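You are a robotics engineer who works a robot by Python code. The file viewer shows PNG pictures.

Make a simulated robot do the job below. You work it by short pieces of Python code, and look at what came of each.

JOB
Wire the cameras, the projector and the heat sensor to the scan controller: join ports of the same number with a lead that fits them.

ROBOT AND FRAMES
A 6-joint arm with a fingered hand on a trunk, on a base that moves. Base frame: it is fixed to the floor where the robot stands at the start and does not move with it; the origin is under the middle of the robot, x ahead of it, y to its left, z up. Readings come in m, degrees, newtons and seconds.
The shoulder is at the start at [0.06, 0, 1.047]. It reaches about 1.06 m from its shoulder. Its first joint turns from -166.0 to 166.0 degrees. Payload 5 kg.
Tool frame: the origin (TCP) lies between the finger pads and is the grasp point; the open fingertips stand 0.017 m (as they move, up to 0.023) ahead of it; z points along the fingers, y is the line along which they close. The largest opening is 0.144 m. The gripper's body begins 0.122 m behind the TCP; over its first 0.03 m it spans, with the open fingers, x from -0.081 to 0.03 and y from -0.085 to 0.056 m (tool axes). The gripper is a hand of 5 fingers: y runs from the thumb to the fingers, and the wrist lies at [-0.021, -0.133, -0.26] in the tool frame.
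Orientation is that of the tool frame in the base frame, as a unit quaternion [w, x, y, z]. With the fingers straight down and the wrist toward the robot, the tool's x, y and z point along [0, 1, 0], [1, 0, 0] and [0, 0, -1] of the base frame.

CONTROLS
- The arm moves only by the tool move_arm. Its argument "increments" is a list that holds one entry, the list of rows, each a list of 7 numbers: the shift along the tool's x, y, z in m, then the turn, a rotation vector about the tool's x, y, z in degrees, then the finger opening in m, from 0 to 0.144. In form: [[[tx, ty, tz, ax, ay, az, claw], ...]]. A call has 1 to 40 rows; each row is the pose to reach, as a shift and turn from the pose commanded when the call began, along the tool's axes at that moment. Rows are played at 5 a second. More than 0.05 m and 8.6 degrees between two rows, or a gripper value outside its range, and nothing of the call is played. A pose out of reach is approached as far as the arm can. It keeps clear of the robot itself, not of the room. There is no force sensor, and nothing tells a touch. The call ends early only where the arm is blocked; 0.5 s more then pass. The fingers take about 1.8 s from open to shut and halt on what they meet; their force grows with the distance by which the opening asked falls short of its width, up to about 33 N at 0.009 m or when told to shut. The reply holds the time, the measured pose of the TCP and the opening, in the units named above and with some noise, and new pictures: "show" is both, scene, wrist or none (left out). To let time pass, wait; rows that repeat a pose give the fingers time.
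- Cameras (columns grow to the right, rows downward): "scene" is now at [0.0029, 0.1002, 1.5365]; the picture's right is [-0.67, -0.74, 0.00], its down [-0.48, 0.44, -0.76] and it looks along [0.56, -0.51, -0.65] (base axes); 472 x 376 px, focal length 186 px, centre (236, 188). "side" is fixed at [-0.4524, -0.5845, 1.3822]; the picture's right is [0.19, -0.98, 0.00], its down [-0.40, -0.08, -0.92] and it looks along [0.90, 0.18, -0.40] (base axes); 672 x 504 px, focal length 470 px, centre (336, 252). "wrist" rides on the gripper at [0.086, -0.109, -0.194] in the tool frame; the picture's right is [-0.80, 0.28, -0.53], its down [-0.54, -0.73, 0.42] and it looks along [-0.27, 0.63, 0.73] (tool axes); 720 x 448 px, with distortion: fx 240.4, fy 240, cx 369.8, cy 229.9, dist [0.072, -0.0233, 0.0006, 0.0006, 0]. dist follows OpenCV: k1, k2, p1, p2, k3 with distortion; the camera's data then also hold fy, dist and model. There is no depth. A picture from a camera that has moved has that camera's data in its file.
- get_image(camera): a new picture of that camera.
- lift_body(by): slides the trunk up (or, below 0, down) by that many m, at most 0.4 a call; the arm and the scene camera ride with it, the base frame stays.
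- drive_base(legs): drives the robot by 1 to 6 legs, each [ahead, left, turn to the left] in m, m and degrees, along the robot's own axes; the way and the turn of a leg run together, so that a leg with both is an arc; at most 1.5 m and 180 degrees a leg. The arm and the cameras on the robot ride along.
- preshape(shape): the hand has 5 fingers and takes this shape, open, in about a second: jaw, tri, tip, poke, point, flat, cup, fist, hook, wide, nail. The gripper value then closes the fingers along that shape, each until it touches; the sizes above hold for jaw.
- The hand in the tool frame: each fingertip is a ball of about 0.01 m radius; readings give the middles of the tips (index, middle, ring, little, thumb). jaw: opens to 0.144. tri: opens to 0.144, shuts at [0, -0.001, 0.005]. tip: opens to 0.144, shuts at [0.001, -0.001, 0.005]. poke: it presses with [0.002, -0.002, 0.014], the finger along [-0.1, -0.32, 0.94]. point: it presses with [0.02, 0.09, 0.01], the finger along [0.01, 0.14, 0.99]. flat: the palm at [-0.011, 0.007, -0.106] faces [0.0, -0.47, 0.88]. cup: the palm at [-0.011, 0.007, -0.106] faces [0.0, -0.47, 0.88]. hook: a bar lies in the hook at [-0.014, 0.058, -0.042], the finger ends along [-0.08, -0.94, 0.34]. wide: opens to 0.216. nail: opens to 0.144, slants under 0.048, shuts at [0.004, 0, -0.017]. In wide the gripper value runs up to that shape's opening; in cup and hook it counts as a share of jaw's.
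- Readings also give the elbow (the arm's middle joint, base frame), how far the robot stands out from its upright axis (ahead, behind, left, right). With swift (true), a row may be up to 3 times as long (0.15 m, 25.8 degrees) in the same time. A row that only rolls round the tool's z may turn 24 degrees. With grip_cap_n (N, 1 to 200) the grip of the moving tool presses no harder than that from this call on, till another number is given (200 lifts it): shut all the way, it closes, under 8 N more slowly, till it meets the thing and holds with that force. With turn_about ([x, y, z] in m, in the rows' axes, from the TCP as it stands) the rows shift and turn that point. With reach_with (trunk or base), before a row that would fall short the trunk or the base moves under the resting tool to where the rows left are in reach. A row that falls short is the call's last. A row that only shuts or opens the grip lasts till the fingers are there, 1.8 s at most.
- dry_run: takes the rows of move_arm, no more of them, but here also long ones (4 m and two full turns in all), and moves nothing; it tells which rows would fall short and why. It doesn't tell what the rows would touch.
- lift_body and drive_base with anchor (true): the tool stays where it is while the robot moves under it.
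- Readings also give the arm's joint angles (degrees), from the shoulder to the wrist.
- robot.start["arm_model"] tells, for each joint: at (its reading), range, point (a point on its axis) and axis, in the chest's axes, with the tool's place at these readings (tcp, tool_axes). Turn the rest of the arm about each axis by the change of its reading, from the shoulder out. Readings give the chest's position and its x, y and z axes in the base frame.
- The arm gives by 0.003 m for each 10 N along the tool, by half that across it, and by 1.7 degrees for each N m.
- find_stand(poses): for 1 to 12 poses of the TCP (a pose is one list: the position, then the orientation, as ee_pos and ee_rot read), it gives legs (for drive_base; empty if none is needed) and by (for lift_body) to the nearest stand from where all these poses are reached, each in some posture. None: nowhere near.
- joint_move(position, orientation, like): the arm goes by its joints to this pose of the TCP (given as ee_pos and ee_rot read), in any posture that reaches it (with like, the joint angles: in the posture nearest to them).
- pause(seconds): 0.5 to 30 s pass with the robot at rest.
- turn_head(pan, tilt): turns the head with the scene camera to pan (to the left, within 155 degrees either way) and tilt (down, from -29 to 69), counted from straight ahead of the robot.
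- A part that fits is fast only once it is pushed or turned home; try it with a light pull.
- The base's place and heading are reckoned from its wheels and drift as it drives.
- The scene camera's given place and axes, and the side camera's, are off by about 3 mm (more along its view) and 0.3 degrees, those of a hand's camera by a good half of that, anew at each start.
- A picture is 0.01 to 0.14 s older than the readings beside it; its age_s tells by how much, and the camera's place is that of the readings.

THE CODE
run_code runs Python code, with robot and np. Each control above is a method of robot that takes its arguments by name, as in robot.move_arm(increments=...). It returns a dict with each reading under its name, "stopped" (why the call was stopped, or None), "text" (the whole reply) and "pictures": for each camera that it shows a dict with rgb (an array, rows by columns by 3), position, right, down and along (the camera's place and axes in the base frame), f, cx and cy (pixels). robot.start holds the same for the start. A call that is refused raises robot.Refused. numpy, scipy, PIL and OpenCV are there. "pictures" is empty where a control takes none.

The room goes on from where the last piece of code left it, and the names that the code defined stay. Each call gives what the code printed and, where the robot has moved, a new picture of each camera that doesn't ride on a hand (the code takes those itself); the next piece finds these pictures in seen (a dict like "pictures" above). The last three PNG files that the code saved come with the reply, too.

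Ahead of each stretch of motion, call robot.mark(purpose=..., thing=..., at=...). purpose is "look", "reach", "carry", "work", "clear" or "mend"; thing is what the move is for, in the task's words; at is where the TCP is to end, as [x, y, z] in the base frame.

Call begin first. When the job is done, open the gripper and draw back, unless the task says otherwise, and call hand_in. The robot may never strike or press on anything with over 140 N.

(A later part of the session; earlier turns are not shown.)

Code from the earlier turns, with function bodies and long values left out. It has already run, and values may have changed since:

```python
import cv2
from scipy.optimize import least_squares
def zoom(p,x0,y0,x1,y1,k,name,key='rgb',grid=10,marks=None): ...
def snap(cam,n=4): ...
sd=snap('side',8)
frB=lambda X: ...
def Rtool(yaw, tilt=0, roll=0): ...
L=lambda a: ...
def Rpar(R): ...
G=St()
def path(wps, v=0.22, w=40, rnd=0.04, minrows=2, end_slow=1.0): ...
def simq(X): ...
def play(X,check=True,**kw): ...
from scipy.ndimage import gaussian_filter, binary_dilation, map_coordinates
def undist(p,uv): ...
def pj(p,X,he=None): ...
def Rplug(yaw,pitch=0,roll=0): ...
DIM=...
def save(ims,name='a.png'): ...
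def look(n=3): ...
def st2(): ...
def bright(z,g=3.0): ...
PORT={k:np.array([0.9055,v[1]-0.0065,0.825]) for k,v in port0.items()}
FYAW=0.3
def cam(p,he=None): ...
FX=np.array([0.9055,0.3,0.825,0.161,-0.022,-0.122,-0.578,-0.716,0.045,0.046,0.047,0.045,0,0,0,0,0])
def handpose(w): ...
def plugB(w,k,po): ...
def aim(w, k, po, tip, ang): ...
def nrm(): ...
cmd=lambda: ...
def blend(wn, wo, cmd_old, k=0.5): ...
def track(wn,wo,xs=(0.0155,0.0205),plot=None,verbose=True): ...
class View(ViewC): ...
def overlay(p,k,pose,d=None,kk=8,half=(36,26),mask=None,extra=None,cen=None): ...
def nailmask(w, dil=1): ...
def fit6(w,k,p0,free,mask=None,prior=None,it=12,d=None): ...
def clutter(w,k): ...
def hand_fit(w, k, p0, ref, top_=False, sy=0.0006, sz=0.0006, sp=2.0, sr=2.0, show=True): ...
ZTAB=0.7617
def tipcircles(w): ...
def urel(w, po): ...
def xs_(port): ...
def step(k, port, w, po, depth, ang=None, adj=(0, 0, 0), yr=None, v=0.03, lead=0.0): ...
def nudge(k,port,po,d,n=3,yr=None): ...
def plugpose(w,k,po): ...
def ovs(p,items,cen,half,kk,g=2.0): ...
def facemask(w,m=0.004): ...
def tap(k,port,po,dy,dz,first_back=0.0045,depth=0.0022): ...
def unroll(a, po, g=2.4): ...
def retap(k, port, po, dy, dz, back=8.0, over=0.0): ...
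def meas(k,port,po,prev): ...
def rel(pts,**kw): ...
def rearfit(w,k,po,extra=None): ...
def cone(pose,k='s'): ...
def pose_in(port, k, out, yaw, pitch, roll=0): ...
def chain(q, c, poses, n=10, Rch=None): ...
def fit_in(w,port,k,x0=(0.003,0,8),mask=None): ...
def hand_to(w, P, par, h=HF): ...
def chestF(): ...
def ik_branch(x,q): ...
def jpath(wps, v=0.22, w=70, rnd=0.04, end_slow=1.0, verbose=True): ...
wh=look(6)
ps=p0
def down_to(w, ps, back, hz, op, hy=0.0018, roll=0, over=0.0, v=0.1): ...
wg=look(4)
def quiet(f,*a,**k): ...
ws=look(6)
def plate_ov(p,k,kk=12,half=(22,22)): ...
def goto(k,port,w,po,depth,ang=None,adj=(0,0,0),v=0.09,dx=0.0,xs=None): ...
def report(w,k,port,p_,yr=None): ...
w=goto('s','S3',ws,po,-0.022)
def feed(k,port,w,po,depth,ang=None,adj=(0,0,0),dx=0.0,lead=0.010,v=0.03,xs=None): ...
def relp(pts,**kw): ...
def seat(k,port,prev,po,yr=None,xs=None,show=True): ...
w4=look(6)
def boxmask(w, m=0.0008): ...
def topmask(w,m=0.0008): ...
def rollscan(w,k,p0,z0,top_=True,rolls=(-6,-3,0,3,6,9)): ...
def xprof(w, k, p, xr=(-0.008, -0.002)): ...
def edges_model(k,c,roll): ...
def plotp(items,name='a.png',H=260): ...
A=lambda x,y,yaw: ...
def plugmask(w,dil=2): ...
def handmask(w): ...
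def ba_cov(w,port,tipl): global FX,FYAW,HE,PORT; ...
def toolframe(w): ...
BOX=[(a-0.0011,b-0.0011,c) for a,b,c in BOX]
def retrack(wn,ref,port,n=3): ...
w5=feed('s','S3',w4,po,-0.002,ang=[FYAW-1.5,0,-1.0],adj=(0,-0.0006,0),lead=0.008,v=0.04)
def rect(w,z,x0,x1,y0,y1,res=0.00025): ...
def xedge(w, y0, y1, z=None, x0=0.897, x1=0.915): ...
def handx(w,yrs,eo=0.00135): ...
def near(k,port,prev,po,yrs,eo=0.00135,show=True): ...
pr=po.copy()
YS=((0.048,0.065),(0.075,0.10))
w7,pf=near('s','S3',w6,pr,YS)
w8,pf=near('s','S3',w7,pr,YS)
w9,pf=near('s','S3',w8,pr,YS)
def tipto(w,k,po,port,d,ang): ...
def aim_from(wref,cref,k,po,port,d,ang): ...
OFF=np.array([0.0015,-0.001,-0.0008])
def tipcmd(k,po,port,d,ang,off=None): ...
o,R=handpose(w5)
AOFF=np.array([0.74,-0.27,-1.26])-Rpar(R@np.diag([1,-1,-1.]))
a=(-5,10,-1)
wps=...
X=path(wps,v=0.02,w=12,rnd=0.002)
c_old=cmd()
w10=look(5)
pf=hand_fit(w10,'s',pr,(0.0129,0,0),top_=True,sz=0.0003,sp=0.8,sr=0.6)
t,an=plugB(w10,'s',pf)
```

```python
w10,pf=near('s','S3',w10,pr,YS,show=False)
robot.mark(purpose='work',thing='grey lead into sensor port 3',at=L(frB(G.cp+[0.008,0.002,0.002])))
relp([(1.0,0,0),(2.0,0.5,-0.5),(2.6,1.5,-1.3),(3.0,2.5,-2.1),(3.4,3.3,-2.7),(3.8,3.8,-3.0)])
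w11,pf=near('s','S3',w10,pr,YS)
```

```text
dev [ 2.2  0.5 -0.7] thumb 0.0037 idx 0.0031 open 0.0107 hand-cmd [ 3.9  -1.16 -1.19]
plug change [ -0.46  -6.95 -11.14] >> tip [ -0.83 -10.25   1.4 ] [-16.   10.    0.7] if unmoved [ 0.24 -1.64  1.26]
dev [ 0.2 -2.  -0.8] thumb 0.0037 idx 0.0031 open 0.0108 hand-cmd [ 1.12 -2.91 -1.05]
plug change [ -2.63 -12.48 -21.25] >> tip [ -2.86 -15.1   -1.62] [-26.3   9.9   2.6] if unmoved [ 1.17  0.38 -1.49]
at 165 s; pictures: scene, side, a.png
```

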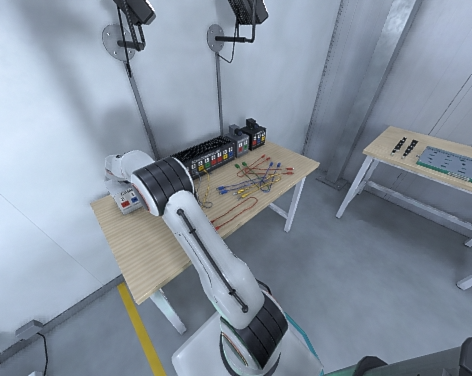

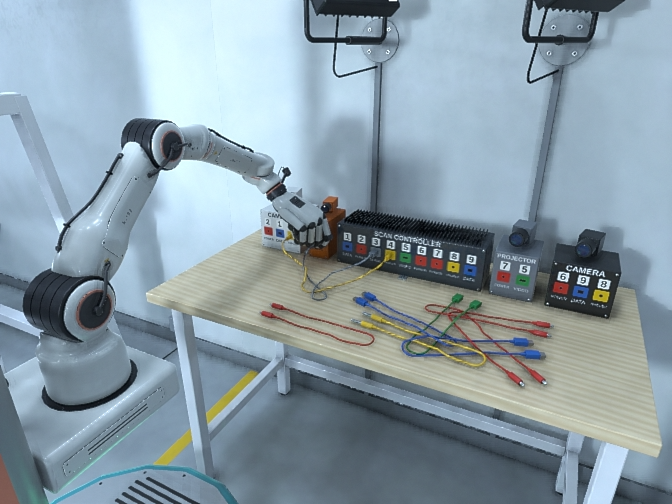

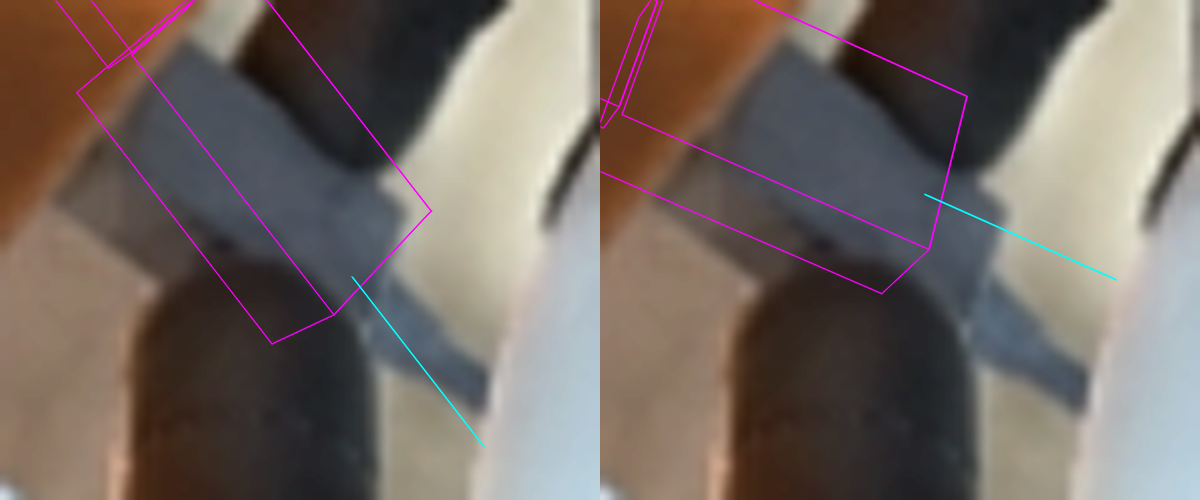

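```python
def boxmask(w,m=0.0008,zlo=None):
    U,V=np.meshgrid(np.arange(720),np.arange(448));c,Rc=cam(w);D=undist(w,np.stack([U,V],-1))@Rc.T;Rf=Rplug(FYAW)
    o=(c-[FX[0],0,0])@Rf;D=D@Rf;M=np.zeros(U.shape,bool);D=np.where(np.abs(D)<1e-9,1e-9,D)
    for yl,yr,zt in BOX[:-1]:
        if zt>0.9: continue
        lo=np.array([-m,yr-m,ZTAB if zlo is None else zlo]);hi=np.array([0.2,yl+m,zt]);t0=(lo-o)/D;t1=(hi-o)/D
        M|=np.minimum(t0,t1).max(-1)<np.maximum(t0,t1).min(-1)
    return M
def topmask(w,m=0.001): return binary_dilation(boxmask(w,m),iterations=1)
def rearfit(w,k,po,extra=None,sy=6.0):
    q=toolframe(w);mk=nailmask(w,1)|topmask(w)
    if k!='s': mk|=clutter(w,k)
    else: mk|=clutter(w,k)&~(w['rgb'].max(2)<110)
    if extra is not None: mk|=extra
    best=None;v=View(q,k,po,mk,pad=3)
    pri=lambda p:14*np.array([(p[3]-po[3])/sy,((p[1]-(p[0]-0.004)*np.tan(np.radians(p[3])))-(po[1]-(po[0]-0.004)*np.tan(np.radians(po[3]))))/0.001])
    for dy in (-4,0,4):
        p0=po.copy();p0[3]+=dy;p0[1]+=(po[0]-0.004)*np.radians(dy);pf,sg,rm=fit6(q,k,p0,[0,1,3],mk,pri,it=12)
        v.wl[:]=1;v.wt[:]=1;c=np.sum(np.log1p((v.res(k,pf)/3)**2))
        print('   ',((pf-po)[[0,1,3]]*[1000,1000,1]).round(2),round(c,1),end='')
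        if best is None or c<best[0]: best=(c,pf)
    print();G.mk=mk;return best[1]
ims=[]
for p_ in (w7,w10,w11):
    pf=rearfit(p_,'s',pr);t,an=plugB(p_,'s',pf);print((t-PORT['S3'])*1000,an);ims.append(overlay(toolframe(p_),'s',pf,kk=9,half=(30,27),cen=(366,274),extra=cone(pf),mask=G.mk))
save(ims,'a.png')
```

```text
[0.15 0.16 0.29] 445.1    [0.11 0.19 0.49] 443.7    [0.15 0.34 1.25] 449.6
[-0.4287 -0.0908  1.777 ] [-0.9909  0.1272 -1.1077]
    [-0.47 -2.78 -4.38] 938.5    [-0.54 -2.64 -4.02] 942.1    [-0.66 -2.1  -2.96] 962.2
[-0.4261 -5.067   1.2733] [-9.1409  9.9866 -0.5025]
    [ -1.83  -5.99 -10.52] 1073.2    [ -1.89  -5.7  -10.  ] 1085.8    [ -1.68  -5.83 -10.36] 1087.0
[-1.1908 -7.1178 -1.626 ] [-15.4556  10.1834   0.6889]
at 165 s; pictures: a.png
```

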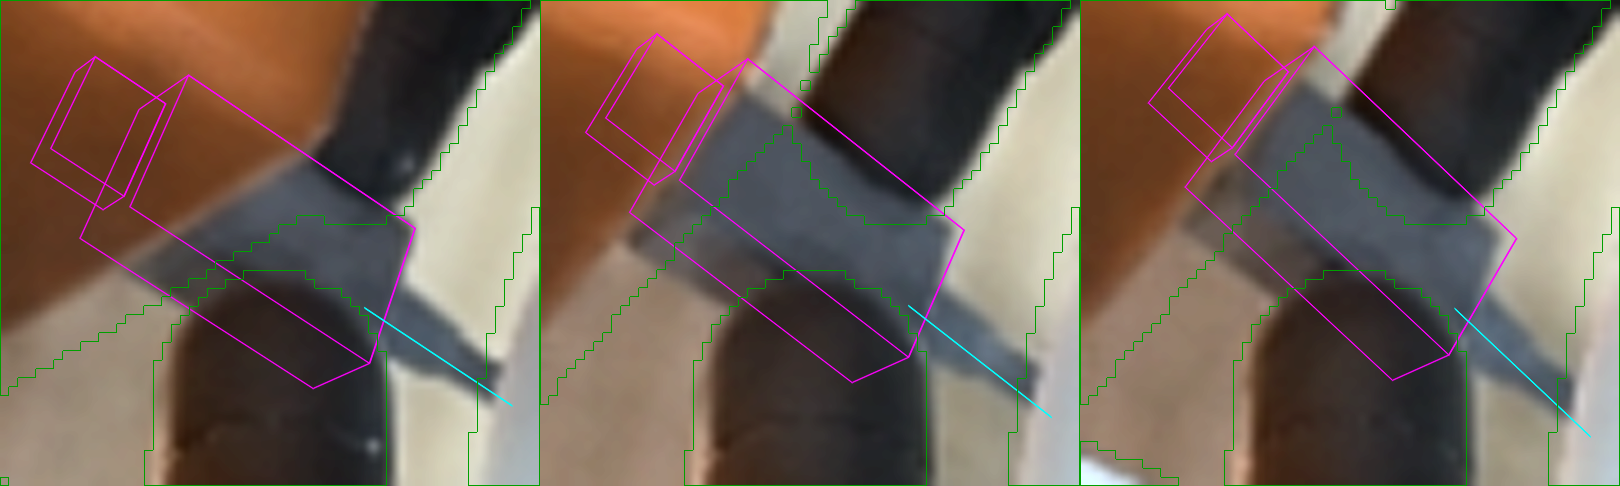

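```python
def about_tip(k,po,dang,d):
    # commanded pose after turning by dang (yaw,tilt,roll) about the plug's tip and shifting by d (mm)
    tl=(po[:3]+DIM[k][0]*Rplug(*po[3:])[:,0])*[1,-1,-1];c=cmd();n=c[3:]+dang
    return np.r_[c[:3]+Rtool(*c[3:])@tl-Rtool(*n)@tl+Rplug(FYAW)@(np.array(d,float)/1000),n]
X=np.array([[*about_tip('s',pr,np.array([5,-10,0.])*f,np.array([1.5,-1.0,0.5])*f),0] for f in (0.1,0.28,0.5,0.72,0.9,1.0)])
play(X);w12,pf=near('s','S3',w11,pr,YS)
```

```text
dev [-0.3 -1.  -0.8] thumb 0.0018 idx 0.0037 open 0.0108 hand-cmd [-0.36 -1.8  -1.44]
plug change [-1.39 -1.69 -2.16] >> tip [-0.12 -1.6  -1.26] [-2.1  0.3 -1.4] if unmoved [ 1.2   0.48 -1.31]
at 166 s; pictures: scene, side, a.png
```

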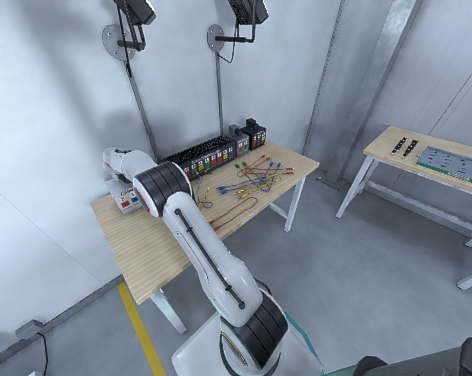

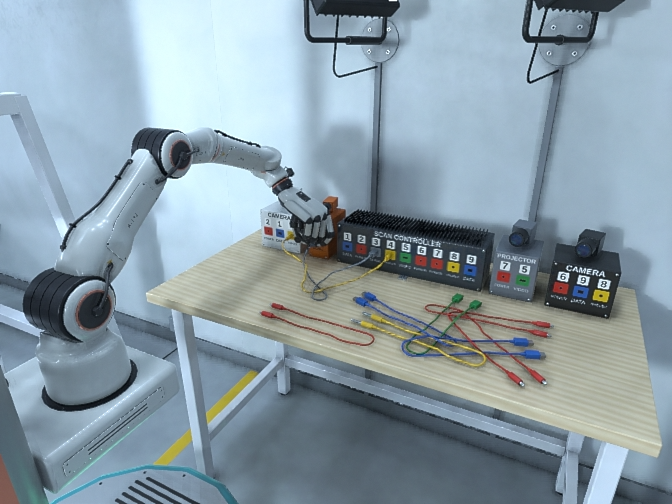

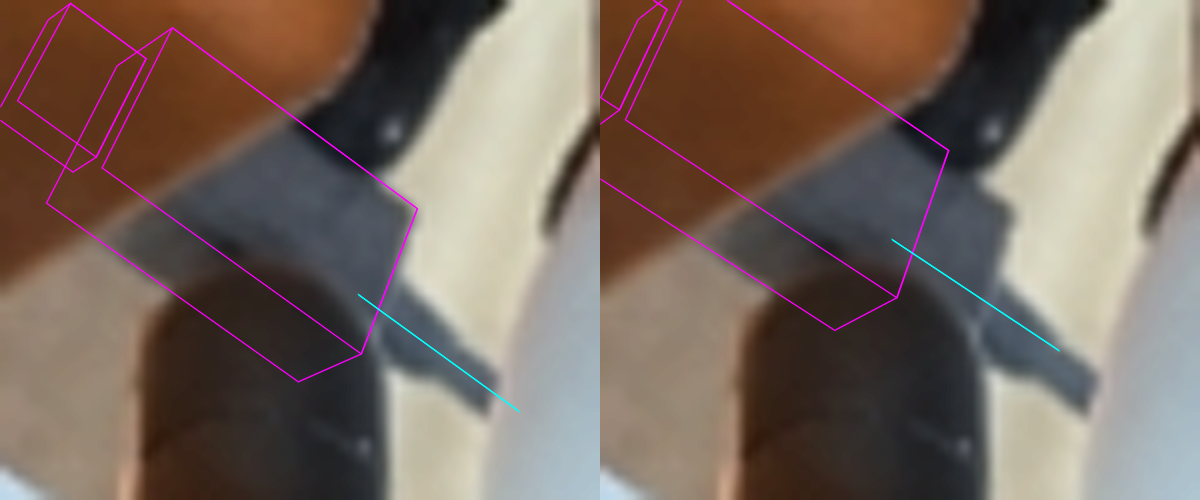

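```python
robot.mark(purpose='mend',thing='grey lead, sensor port 3',at=L(frB(G.cp+[-0.026,0,0.002])))
c_old=cmd();play(path([[*(G.cp+[-0.029,-0.0005,0.002]),G.cpar[0],*G.cpar[1:],0]],v=0.06))
w13=look(8);st2();blend(w13,w12,c_old,k=0.3);track(w13,ws,xs=xs_('S3'));track(w13,ws,xs=xs_('S3'))
sb=snap('side',16);sb['corr']=sd['corr']
pp=plugpose(w13,'s',pr)
save(ovs(sb,[('s',pp)],pj(sb,pp[:3]+[-0.015,0,0]),(30,24),11,2.0),'b.png')
save([bright(zoom(p_,330,248,396,298,8,None,grid=0),g_) for p_,g_ in ((wg,1.6),(w4,2.0),(w13,2.0))],'a.png')
for p_ in (wg,ws,w,w4,w13): print(p_['i'],tipcircles(p_).round(2).tolist())
```

```text
t 167.7 tcp [ 0.8474 -0.0223  0.8089] [ 2.59 -0.07 -1.41] dev mm [ 0.7  1.9 -1.5] [0.22 0.19 0.26] open 0.0108 tips [  3.6  15.  -16.8   3.  -17.1 -17.3]
cmd-vs-read mm [-1.53 -3.12  0.47] [ 0.01 -0.17 -0.16]
track n 26 dy,dz mm [-0.27  0.64] roll -0.068 last [ 0.   -0.01 -0.05] tip sig mm [0.29 0.23] rms deg 0.045 angles [20. 67.]
track n 26 dy,dz mm [ 0.01 -0.09] roll -0.023 last [ 0.  0. -0.] tip sig mm [0.24 0.19] rms deg 0.044 angles [20. 67.]
87 [[375.45, 258.48], [366.57, 291.39]]
88 [[375.83, 259.22], [366.41, 289.68]]
89 [[375.85, 259.19], [366.57, 289.69]]
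92 [[376.12, 258.61], [365.43, 289.01]]
102 [[376.43, 258.35], [366.2, 289.09]]
at 168 s; pictures: scene, side, b.png, a.png
```

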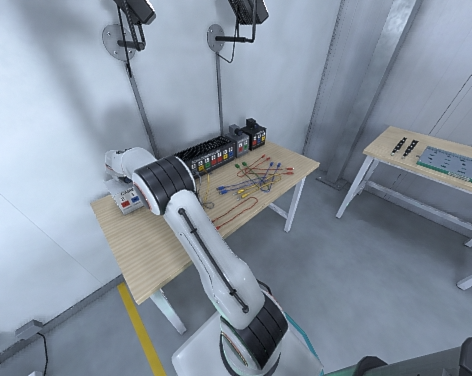

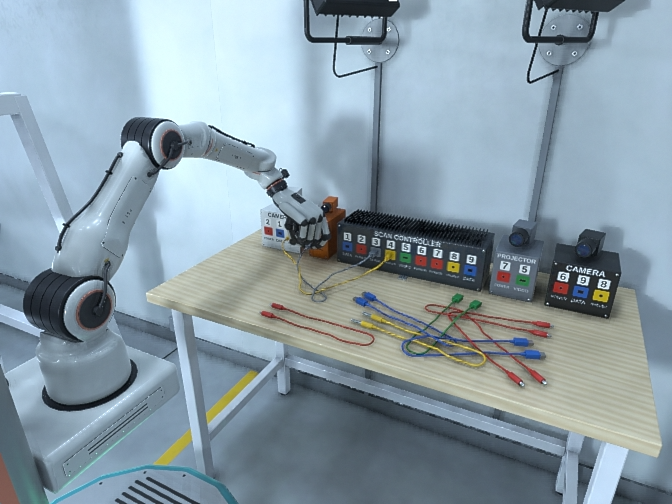

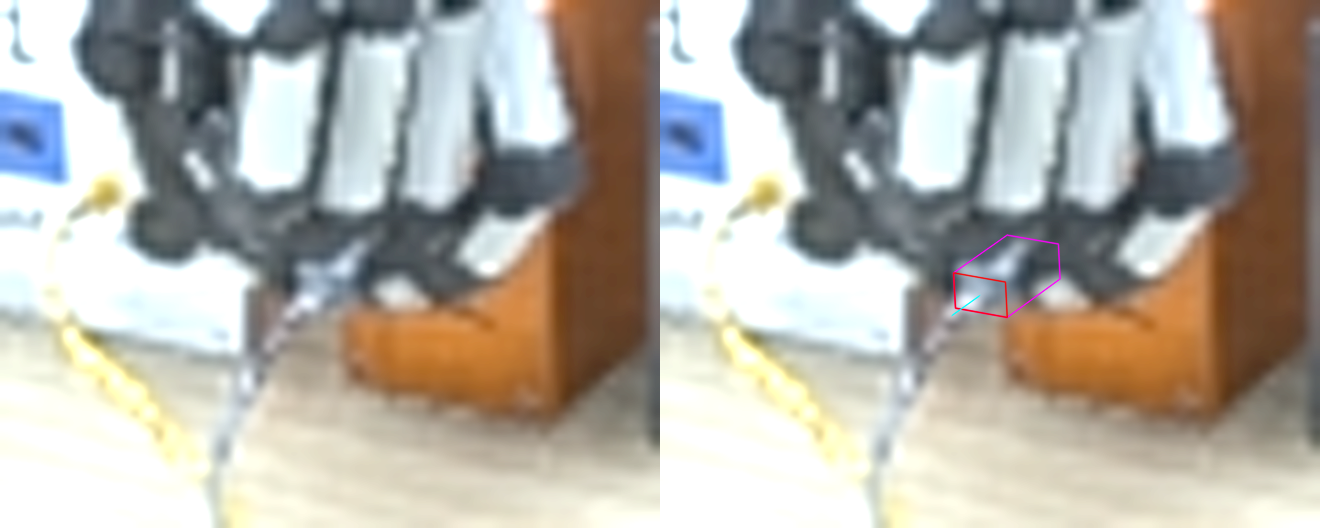

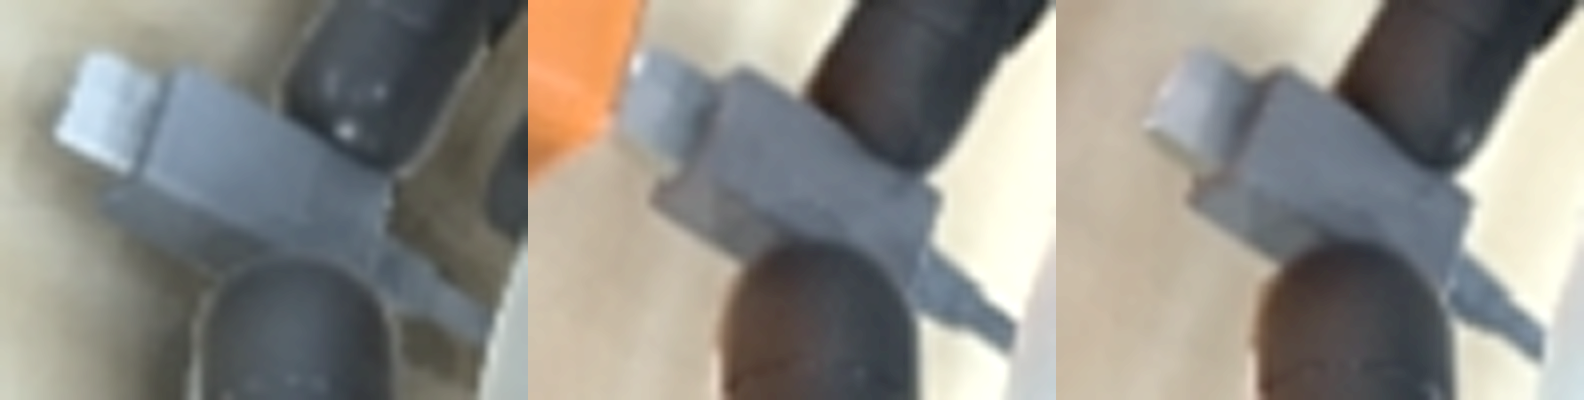

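```python
def sil_pts(k,cdir):
    # points on the plug's outline (plug frame) and, for each, a second point along the outline
    d=DIM[k];P=[]
    def seg(a,b,n,tag):
        a=np.array(a,float);b=np.array(b,float)
        for t in np.linspace(0,1,n): P.append((a+(b-a)*t,(b-a)/np.linalg.norm(b-a),tag))
    if k in 'yr':
        u=np.array([0,cdir[1],cdir[2]]);u/=np.linalg.norm(u);s=np.array([0,u[2],-u[1]])
        for sg in (1,-1):
            seg(np.array([-0.002,0,0])+sg*s*d[4],np.array([-d[3]+0.002,0,0])+sg*s*d[4],14,'L' if sg>0 else 'R')
            seg(np.array([0.004,0,0])+sg*s*d[1],np.array([d[0]-0.0015,0,0])+sg*s*d[1],4,'pL' if sg>0 else 'pR')
        for a in np.radians([-65,-50,50,65]): P.append((np.array([-d[3],0,0])+d[4]*(np.cos(a)*u+np.sin(a)*s),-np.sin(a)*u+np.cos(a)*s,'rear'))
        for a in np.radians([-110,-125,110,125]): P.append((d[4]*(np.cos(a)*u+np.sin(a)*s),-np.sin(a)*u+np.cos(a)*s,'front'))
    else:
        seg([-0.002,d[4],-d[5]],[-d[3]+0.002,d[4],-d[5]],14,'L');seg([-0.002,-d[4],d[5]],[-d[3]+0.002,-d[4],d[5]],14,'R')
        seg([0.003,d[1],-d[2]],[d[0]-0.002,d[1],-d[2]],3,'pL');seg([0.004,-d[1],d[2]],[d[0]-0.002,-d[1],d[2]],3,'pR')
        seg([-d[3],-d[4]+0.0015,d[5]],[-d[3],-d[4]+0.0045,d[5]],4,'rear');seg([0,d[4]-0.0005,-d[5]],[0,d[4]-0.002,-d[5]],2,'front')
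        seg([d[0],d[1]-0.002,-d[2]],[d[0],-d[1]+0.002,-d[2]],5,'tip')
    return P
def sil_meas(w,k,p,mk,rng=2.2):
    q=toolframe(w);R=Rplug(*p[3:]);im=w['rgb'].astype(np.float32);Y=np.sqrt(im@np.array([.299,.587,.114],np.float32)+4);out=[]
    cen=pj(q,p[:3]-R[:,0]*0.012)
    for X,t,tag in sil_pts(k,R.T@(cam(q)[0]-p[:3])):
        a=pj(q,p[:3]+R@X);tt=pj(q,p[:3]+R@(X+t*0.001))-a;tt/=np.linalg.norm(tt);n=np.array([tt[1],-tt[0]])
        ref=pj(q,p[:3]+R@np.array([X[0],0,0])) if tag in('L','R','pL','pR') else cen
        if n@(a-ref)<0: n=-n
        s=np.arange(-rng-1,rng+1.01,0.1);P=(a+s[:,None,None]*n+np.array([-0.7,0,0.7])[None,:,None]*tt).astype(np.float32)
        if mk[int(round(a[1]+n[1])),int(round(a[0]+n[0]))] or mk[int(round(a[1])),int(round(a[0]))]: out.append(None);continue
        pr_=cv2.remap(Y,P[...,0],P[...,1],cv2.INTER_CUBIC).mean(1);g=gaussian_filter(pr_,3,order=1,mode='nearest');g[np.abs(s)>rng]=0;j=np.argmax(g)
        if g[j]<0.05: out.append(None);continue
        ww=np.maximum(g-0.5*g[j],0)*(np.abs(s-s[j])<1.3);out.append((X,a+n*(ww@s)/ww.sum(),n,tag,g[j]))
    return out
def sil_res(w,p,M):
    q=toolframe(w);R=Rplug(*p[3:]);return [None if m is None else float(m[2]@(m[1]-pj(q,p[:3]+R@m[0]))) for m in M]
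def sil_show(w,k,p,mk):
    M=sil_meas(w,k,p,mk);r=sil_res(w,p,M);d={}
    for m,e in zip(M,r):
        if m is not None: d.setdefault(m[3],[]).append(round(e,2))
    return d
for nm,p_,p0 in (('wg',wg,A(26.88,2.54,2.0)),('ws',ws,A(26.8,2.8,2.4)),('w',w,A(26.8,2.8,2.4)),('w4',w4,A(23.6,0.35,-2.2)),('w13',w13,A(22.6,-0.5,-4.5))):
    print(nm,sil_show(p_,'s',p0,nailmask(p_,1)|(topmask(p_) if nm[1:] not in 'gs' or nm=='w' else False)))
```

```text
wg {}
ws {'L': [0.12, 0.14, 0.08, 0.02, 0.01, -0.08, -0.24], 'R': [-0.3, -0.21, -0.23, -0.21, -0.14], 'pL': [0.49], 'pR': [-0.17], 'rear': [-0.32, -0.19, -0.06], 'front': [-0.18, 0.12], 'tip': [-1.01, 0.95]}
w {'L': [0.07, 0.04, -0.03, -0.04, -0.08, -0.17, -0.25], 'R': [-0.24, -0.14, -0.16, -0.14, -0.11], 'rear': [-0.32, -0.19, -0.06], 'front': [-0.09, 0.2]}
w4 {'L': [0.13, 0.18, 0.13, 0.09, -0.1, -0.08], 'R': [-0.42, -0.37, -0.27, -0.71, 0.1], 'pR': [-0.2, -0.27], 'rear': [-0.25, -0.26, -0.21, -0.13], 'front': [0.05, 0.11]}
w13 {'L': [0.26, 0.18, 0.17, 0.05, -0.1, -0.14], 'R': [-0.32, -0.24, -0.26, 0.22, 0.16], 'pL': [0.67, 0.82, 0.67], 'pR': [-0.2, -0.14], 'rear': [-0.84, -0.73, -0.73, -0.71], 'front': [-0.2, -0.05]}
at 168 s; pictures: none, as the robot has not moved
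```

```python
def sil_bias(items,k):
    d={}
    for w_,p,mk in items:
        M=sil_meas(w_,k,p,mk)
        for i,e in enumerate(sil_res(w_,p,M)):
            if e is not None: d.setdefault(i,[]).append(e)
    return {i:float(np.median(v)) for i,v in d.items()}
def sil_fit(w,k,p0,bias,mk,z0,sp=3.0,p_pitch=0.0,sz=0.0003,tags=None,free_pitch=True):
    p=np.array(p0,float)
    def un(x):
        R=Rplug(x[2],x[3],p0[5]);return np.r_[x[0],x[1],z0+(x[0]-0.004)*R[2,0]/R[0,0],x[2],x[3],p0[5]]
    x=p[[0,1,3,4]]
    for it in range(3):
        M=sil_meas(w,k,un(x),mk);I=[i for i,m in enumerate(M) if m is not None and (bias is None or i in bias) and (tags is None or m[3] in tags)]
        def f(x):
            r=sil_res(w,un(x),M);return np.r_[[(r[i]-(bias[i] if bias else 0))/0.12 for i in I],(x[3]-p_pitch)/sp,(x[2]-p0[3])/10,(x[0]-p0[0])/0.005,(x[1]-p0[1])/0.005]
        s=least_squares(f,x,x_scale=[1e-3,1e-3,1,1],loss='soft_l1');x=s.x
    sg=np.sqrt(np.diag(np.linalg.inv(s.jac.T@s.jac)));p=un(x);tip=p[:3]+DIM[k][0]*Rplug(*p[3:])[:,0]
    print('sil',(p[:3]*1000).round(2),p[3:5].round(2),'tip',(tip*1000).round(2),'n',len(I),'sig',(sg*[1000,1000,1,1]).round(2),'rms',np.sqrt(np.mean(s.fun[:-4]**2)).round(2));return p
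MK=lambda p_:nailmask(p_,1)|topmask(p_)
BS=sil_bias([(ws,A(26.8,2.8,2.4),MK(ws)),(w,A(26.8,2.75,2.3),MK(w)),(w4,A(23.6,0.35,-2.2),MK(w4))],'s')
for p_,p0 in ((ws,A(26.8,2.8,2.4)),(w,A(26.8,2.8,2.4)),(w4,A(23.6,0.35,-2.2)),(w10,A(23.6,0.35,-2.2)),(w11,A(23,-0.5,-4.5)),(w13,A(22.6,-0.5,-4.5))):
    print(p_['i']);sil_fit(p_,'s',p0,BS,MK(p_),0.0129,sp=0.01);pz=sil_fit(p_,'s',p0,BS,MK(p_),0.0129,sp=6)
save([overlay(toolframe(w13),'s',pz,kk=12,half=(36,28),extra=cone(pz))],'a.png')
```

```text
88
sil [26.79  2.8  12.9 ] [2.42 0.  ] tip [35.59  3.18 12.9 ] n 21 sig [0.05 0.04 0.31 0.01] rms 0.21
sil [26.79  2.82 12.92] [2.44 0.06] tip [35.59  3.19 12.93] n 21 sig [0.06 0.14 0.39 0.66] rms 0.21
89
sil [26.84  2.72 12.9 ] [2.22 0.  ] tip [35.64  3.06 12.9 ] n 18 sig [0.05 0.06 0.37 0.01] rms 0.24
sil [26.82  2.7  12.87] [ 2.17 -0.06] tip [35.62  3.03 12.87] n 17 sig [0.06 0.2  0.47 1.01] rms 0.19
92
sil [23.62  0.4  12.9 ] [-2.21 -0.  ] tip [32.42  0.06 12.9 ] n 19 sig [0.06 0.05 0.26 0.01] rms 0.98
sil [23.62  0.25 12.64] [-2.6  -0.75] tip [32.42 -0.15 12.53] n 19 sig [0.06 0.18 0.52 0.9 ] rms 0.85
99
sil [23.54  0.71 12.9 ] [-1.33  0.  ] tip [32.35  0.51 12.9 ] n 9 sig [0.08 0.14 0.49 0.01] rms 0.56
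sil [23.5   0.87 13.19] [-0.85  0.84] tip [32.31  0.74 13.32] n 9 sig [0.23 0.76 2.32 3.94] rms 0.56
100
sil [22.9  -1.97 12.9 ] [-6.72  0.  ] tip [31.65 -3.   12.9 ] n 8 sig [0.07 0.14 0.49 0.01] rms 0.35
sil [22.81 -1.53 13.61] [-5.36  2.15] tip [31.57 -2.35 13.94] n 9 sig [0.23 0.83 2.59 4.07] rms 0.33
102
sil [23.   -0.43 12.9 ] [-3.78  0.  ] tip [31.79 -1.01 12.9 ] n 19 sig [0.09 0.06 0.38 0.01] rms 1.59
sil [22.88  0.31 14.14] [-1.66  3.77] tip [31.67  0.06 14.72] n 19 sig [0.06 0.13 0.4  0.67] rms 0.62
at 168 s; pictures: a.png
```

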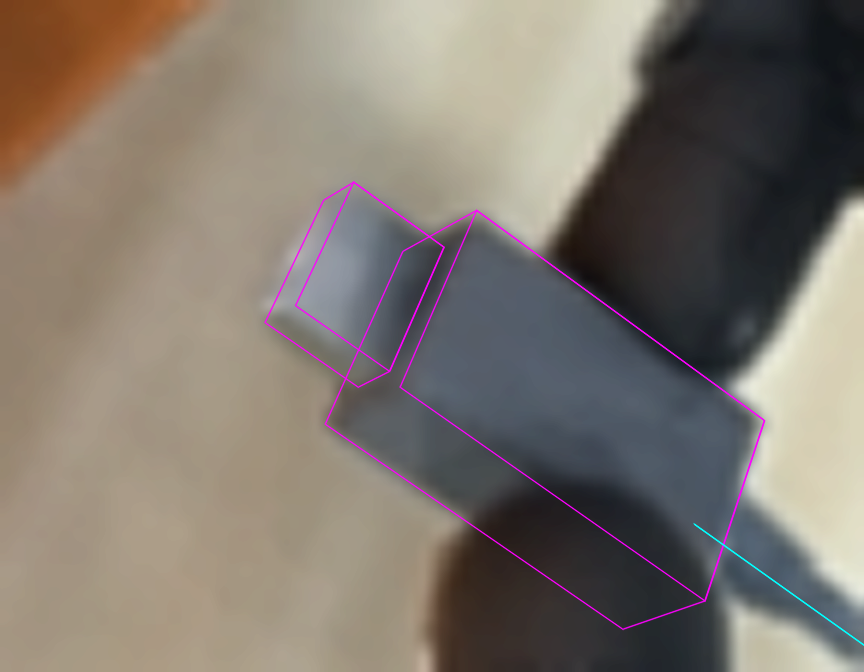

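```python
pr=sil_fit(w13,'s',pz,BS,MK(w13),0.0129,sp=0.01,p_pitch=4.2)
def near(k,port,prev,po,yrs,eo=0.00135,show=True,bias=None,z0=None):
    wn=look(4);wn['corr']=prev['corr'].copy();track(wn,ws,xs=xs_(port),verbose=False);track(wn,ws,xs=xs_(port),verbose=False)
    hx=handx(wn,yrs,eo);c,Rc=cam(wn);o=handpose(wn)[0];wn['corr'][:3]+=Rc.T@np.array([FX[0]+hx-o[0],0,0])
    R=Rplug(*po[3:]);z0=po[2]-(po[0]-0.004)*R[2,0]/R[0,0]
    try: pf=quiet(sil_fit,wn,k,po,BS if bias is None else bias,MK(wn),z0,sp=0.01,p_pitch=po[4])
    except Exception as e: pf=po.copy();print('no fit',e)
    t,a=plugB(wn,k,pf);t0,a0=plugB(wn,k,po)
    print('dev',((G.mp-G.cp)*1000).round(1),'thumb',G.tips[1,0],'idx',G.tips[0,0],'open',G.open,'hand-cmd',((handpose(wn)[0]-G.cp)*1000).round(2))
    print('plug change',((pf-po)[[0,1,3]]*[1000,1000,1]).round(2),'>> tip',((t-PORT[port])*1000).round(2),a.round(1),'if unmoved',((t0-PORT[port])*1000).round(2))
    fl=np.r_[PORT[port],FYAW,0,0]
    if show: save([overlay(toolframe(wn),k,pf,kk=10,half=(30,25),cen=(372,277),extra=cone(pf,k)),overlay(wn,k,fl,kk=10,half=(30,25),cen=(372,277),extra=cone(fl,k))],'a.png')
    return wn,pf
OFF=np.array([0.0015,-0.0011,-0.0011])
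t=tipcmd('s',pr,'S3',(-2.5,0.8,0.8),(0,1.5,-1));m=t.copy();m[:3]-=0.009*nrm();print((t-cmd())[:3]*1000,t[3:])
robot.mark(purpose='carry',thing='grey lead, plug for sensor port 3',at=L(frB(t[:3])))
play(path([[*m,0],[*t,0]],v=0.04,w=15,rnd=0.003));w14,pf=near('s','S3',w13,pr,YS)
```

```text
sil [22.87  0.39 14.29] [-1.45  4.2 ] tip [31.66  0.17 14.93] n 19 sig [0.06 0.05 0.26 0.01] rms 0.63
[23.5373  0.1768 -0.6925] [ 1.6242 -2.9467 -1.146 ]
dev [ 2.1  0.1 -0. ] thumb 0.003 idx 0.0036 open 0.0108 hand-cmd [ 1.5  -1.16 -0.53]
plug change [-0.07  0.03  0.41] >> tip [-2.6   0.85  1.4 ] [ 0.8  1.6 -1.2] if unmoved [-2.52  0.77  1.4 ]
at 169 s; pictures: scene, side, a.png
```

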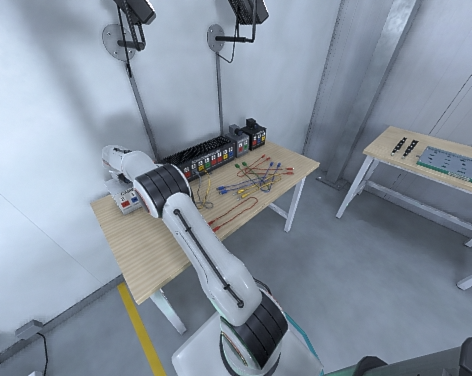

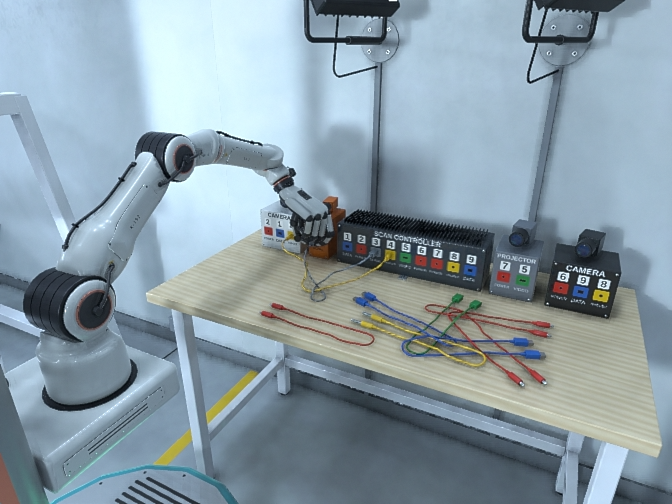

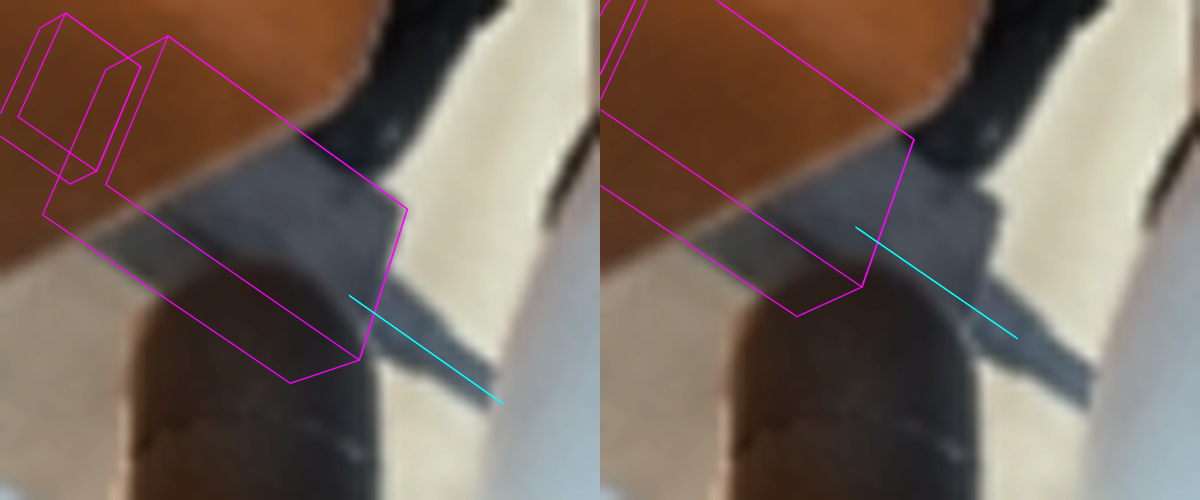

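```python
robot.mark(purpose='work',thing='grey lead into sensor port 3',at=L(frB(G.cp+[0.011,0,0])))
relp([(1.2,0,-0.3),(2.4,0,-0.4),(3.5,0,-0.4),(4.5,0,-0.4)])
w15_,pf=near('s','S3',w14,pr,YS)
```

```text
dev [-0.7 -1.  -0.4] thumb 0.0015 idx 0.0036 open 0.0108 hand-cmd [-0.2  -2.02 -0.77]
plug change [-1.84 -0.09 10.3 ] >> tip [-1.72  1.26  0.74] [10.5  1.5 -0.7] if unmoved [ 0.27 -0.17  0.8 ]
at 170 s; pictures: scene, side, a.png
```

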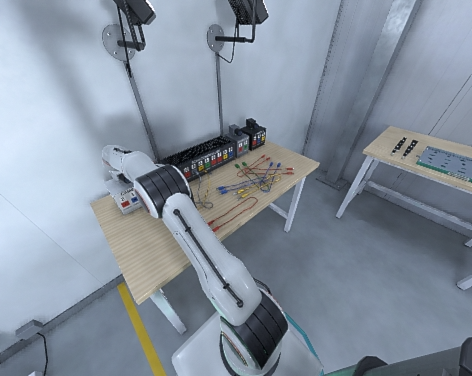

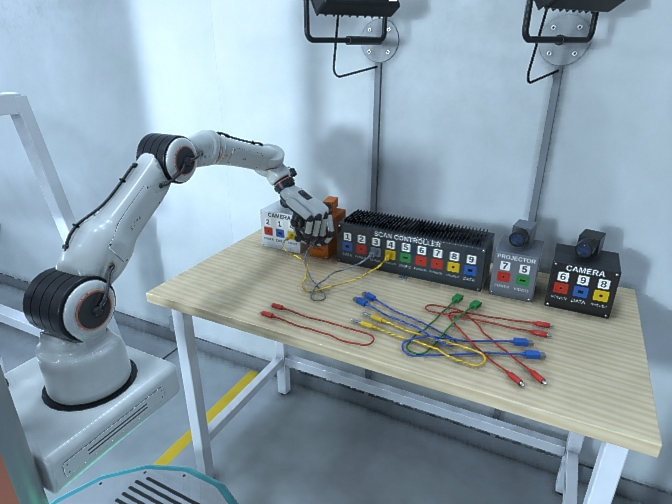

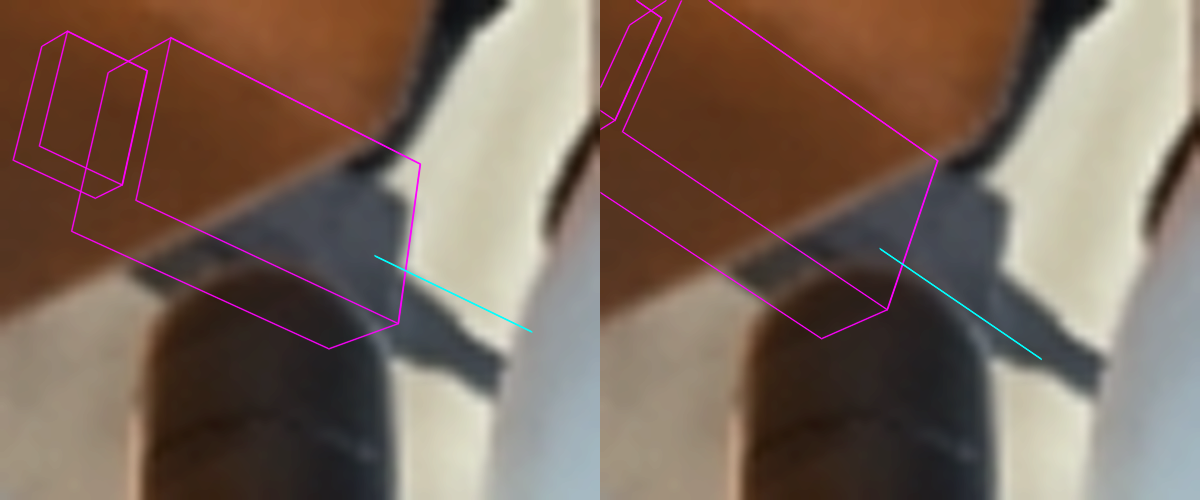

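```python
def rectplug(q,p,z,x0,x1,y0,y1,res=0.0001):
    R=Rplug(p[3],p[4],0);xs=np.arange(x0,x1,res);ys=np.arange(y0,y1,res);YY,XX=np.meshgrid(ys,xs,indexing='ij')
    uv=pj(q,np.stack([XX,YY,np.full(XX.shape,z)],-1)@R.T+p[:3]).astype(np.float32)
    return xs,ys,cv2.remap(q['rgb'].astype(np.float32),uv[...,0],uv[...,1],cv2.INTER_CUBIC)
items=[('hover',wh,ps),('wg',toolframe(wg),A(26.88,2.54,2.0)),('ws',toolframe(ws),A(26.8,2.8,2.4)),('w4',toolframe(w4),A(23.6,0.35,-2.2)),('w13',toolframe(w13),pr),('58',toolframe(G.pics[58]),A(20.5,2.26,0.2))]
ims=[]
for nm,q,p in items:
    xs,ys,im=rectplug(q,p,0.0052,-0.012,0.013,-0.013,0.017);Y=im@[.299,.587,.114];z=np.clip(im*(120/np.median(Y[80:180,20:80])),0,255).astype(np.uint8)
    g=gaussian_filter(Y,(6,3),order=(0,1));e=[]
    for yv in np.arange(-0.0055,0.0056,0.001):
        i=int((yv+0.013)/0.0001);gi=np.maximum(-g[i,100:140],0);gi=np.maximum(gi-0.5*gi.max(),0);e.append((yv,(xs[100:140]@gi)/gi.sum()))
    e=np.array(e);s=np.polyfit(e[:,0],e[:,1],1);c=Rplug(p[3],p[4],0).T@(cam(q)[0]-p[:3])
    print(nm,'slope deg',np.degrees(s[0]).round(2),'-> roll',(-np.degrees(s[0])*c[2]/c[0]).round(1),'scatter',(np.std(e[:,1]-np.polyval(s,e[:,0]))*1000).round(3))
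    z=np.ascontiguousarray(z);cv2.line(z,(120,0),(120,25),(255,0,255),1);cv2.line(z,(120,275),(120,299),(255,0,255),1);cv2.putText(z,nm,(5,15),0,0.5,(0,0,255),1);ims.append(z)
save(ims,'a.png')
```

```text
hover slope deg 0.86 -> roll -2.9 scatter 0.109
wg slope deg -1.35 -> roll 3.9 scatter 0.034
code168:11: RuntimeWarning: invalid value encountered in scalar divide
  i=int((yv+0.013)/0.0001);gi=np.maximum(-g[i,100:140],0);gi=np.maximum(gi-0.5*gi.max(),0);e.append((yv,(xs[100:140]@gi)/gi.sum()))
ws slope deg nan -> roll nan scatter nan
w4 slope deg nan -> roll nan scatter nan
w13 slope deg 2.64 -> roll -6.4 scatter 0.147
58 slope deg -0.2 -> roll 0.6 scatter 0.179
at 170 s; pictures: a.png
```

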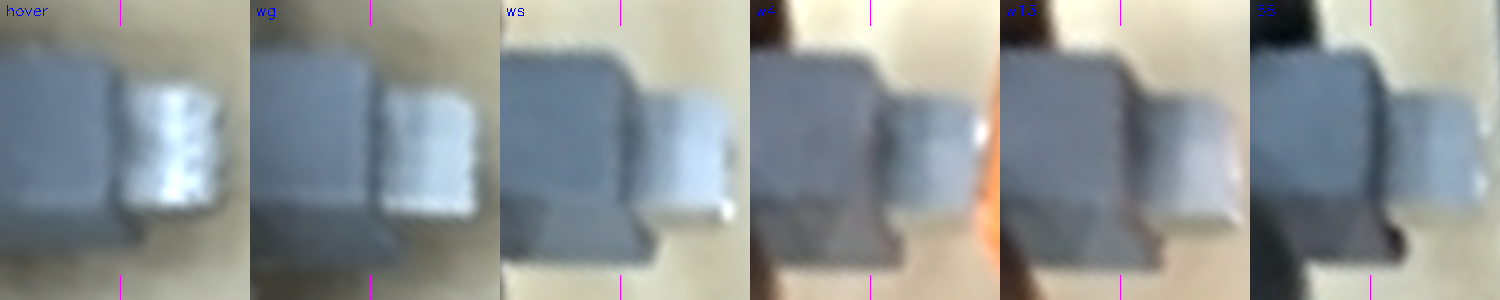

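```python
def retry(k,port,po,dy,dz,ang,prev,yrs,stop=-2.0,back=-6.5,eo=0.00135):
    c0=cmd();t=tipcmd(k,po,port,(stop,dy,dz),ang);b=t.copy();b[:3]+=(back-stop)/1000*nrm();a=c0.copy();a[:3]+=((b-c0)[:3]@nrm())*0.75*nrm()
    play(path([[*a,G.copen],[*b,G.copen],[*t,G.copen]],v=0.025,w=12,rnd=0.002));return near(k,port,prev,po,yrs,eo)
OFF=np.array([0.0015,-0.00115,-0.0007])
robot.mark(purpose='mend',thing='grey lead, sensor port 3',at=L(frB(G.cp+[0,-0.001,-0.002])))
w16,pf=retry('s','S3',pr,-0.4,-0.9,(0,1.0,-3),w15_,YS)
```

```text
dev [ 1.   0.  -0.4] thumb 0.0035 idx 0.0036 open 0.0108 hand-cmd [ 1.78 -1.55 -0.32]
plug change [-0.41  0.45  1.4 ] >> tip [-2.17 -0.12 -0.52] [ 1.7  1.  -3.2] if unmoved [-1.74 -0.77 -0.47]
at 172 s; pictures: scene, side, a.png
```

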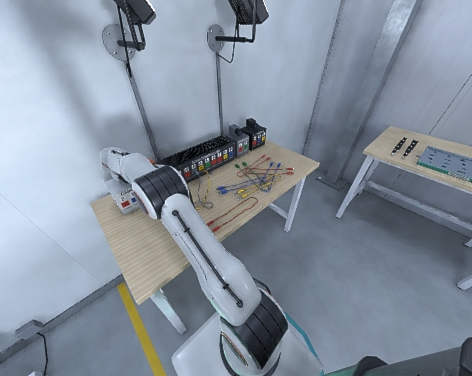

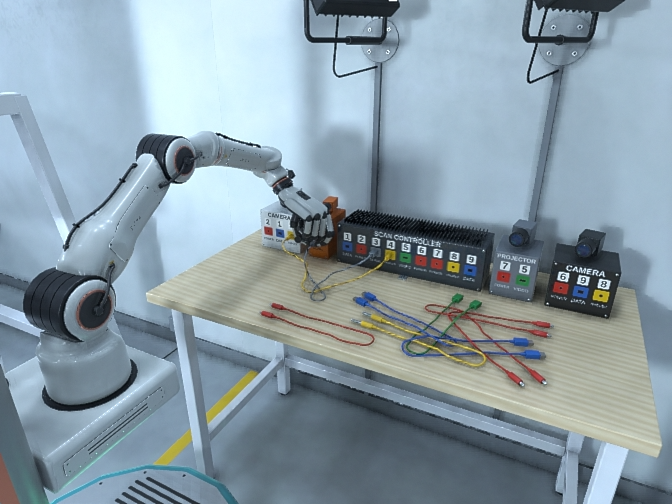

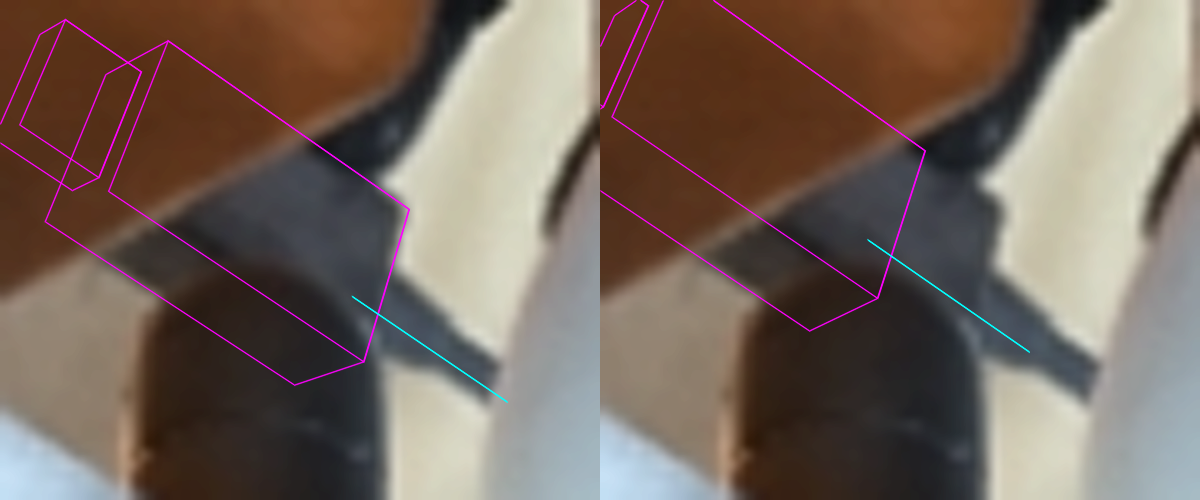

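```python
pr2=pf.copy();robot.mark(purpose='work',thing='grey lead into sensor port 3',at=L(frB(G.cp+[0.011,0,0])))
relp([(1.2,0,-0.2),(2.4,0,-0.3),(3.5,0,-0.3),(4.3,0,-0.3)])
w17,pf=near('s','S3',w16,pr2,YS)
```

```text
dev [-0.9  0.1 -0.8] thumb 0.0022 idx 0.0036 open 0.0108 hand-cmd [-0.37 -1.87 -0.72]
plug change [-0.87 -0.03  2.56] >> tip [-0.89 -0.11 -1.3 ] [ 4.2  0.8 -3. ] if unmoved [ 0.   -0.45 -1.27]
at 173 s; pictures: scene, side, a.png
```

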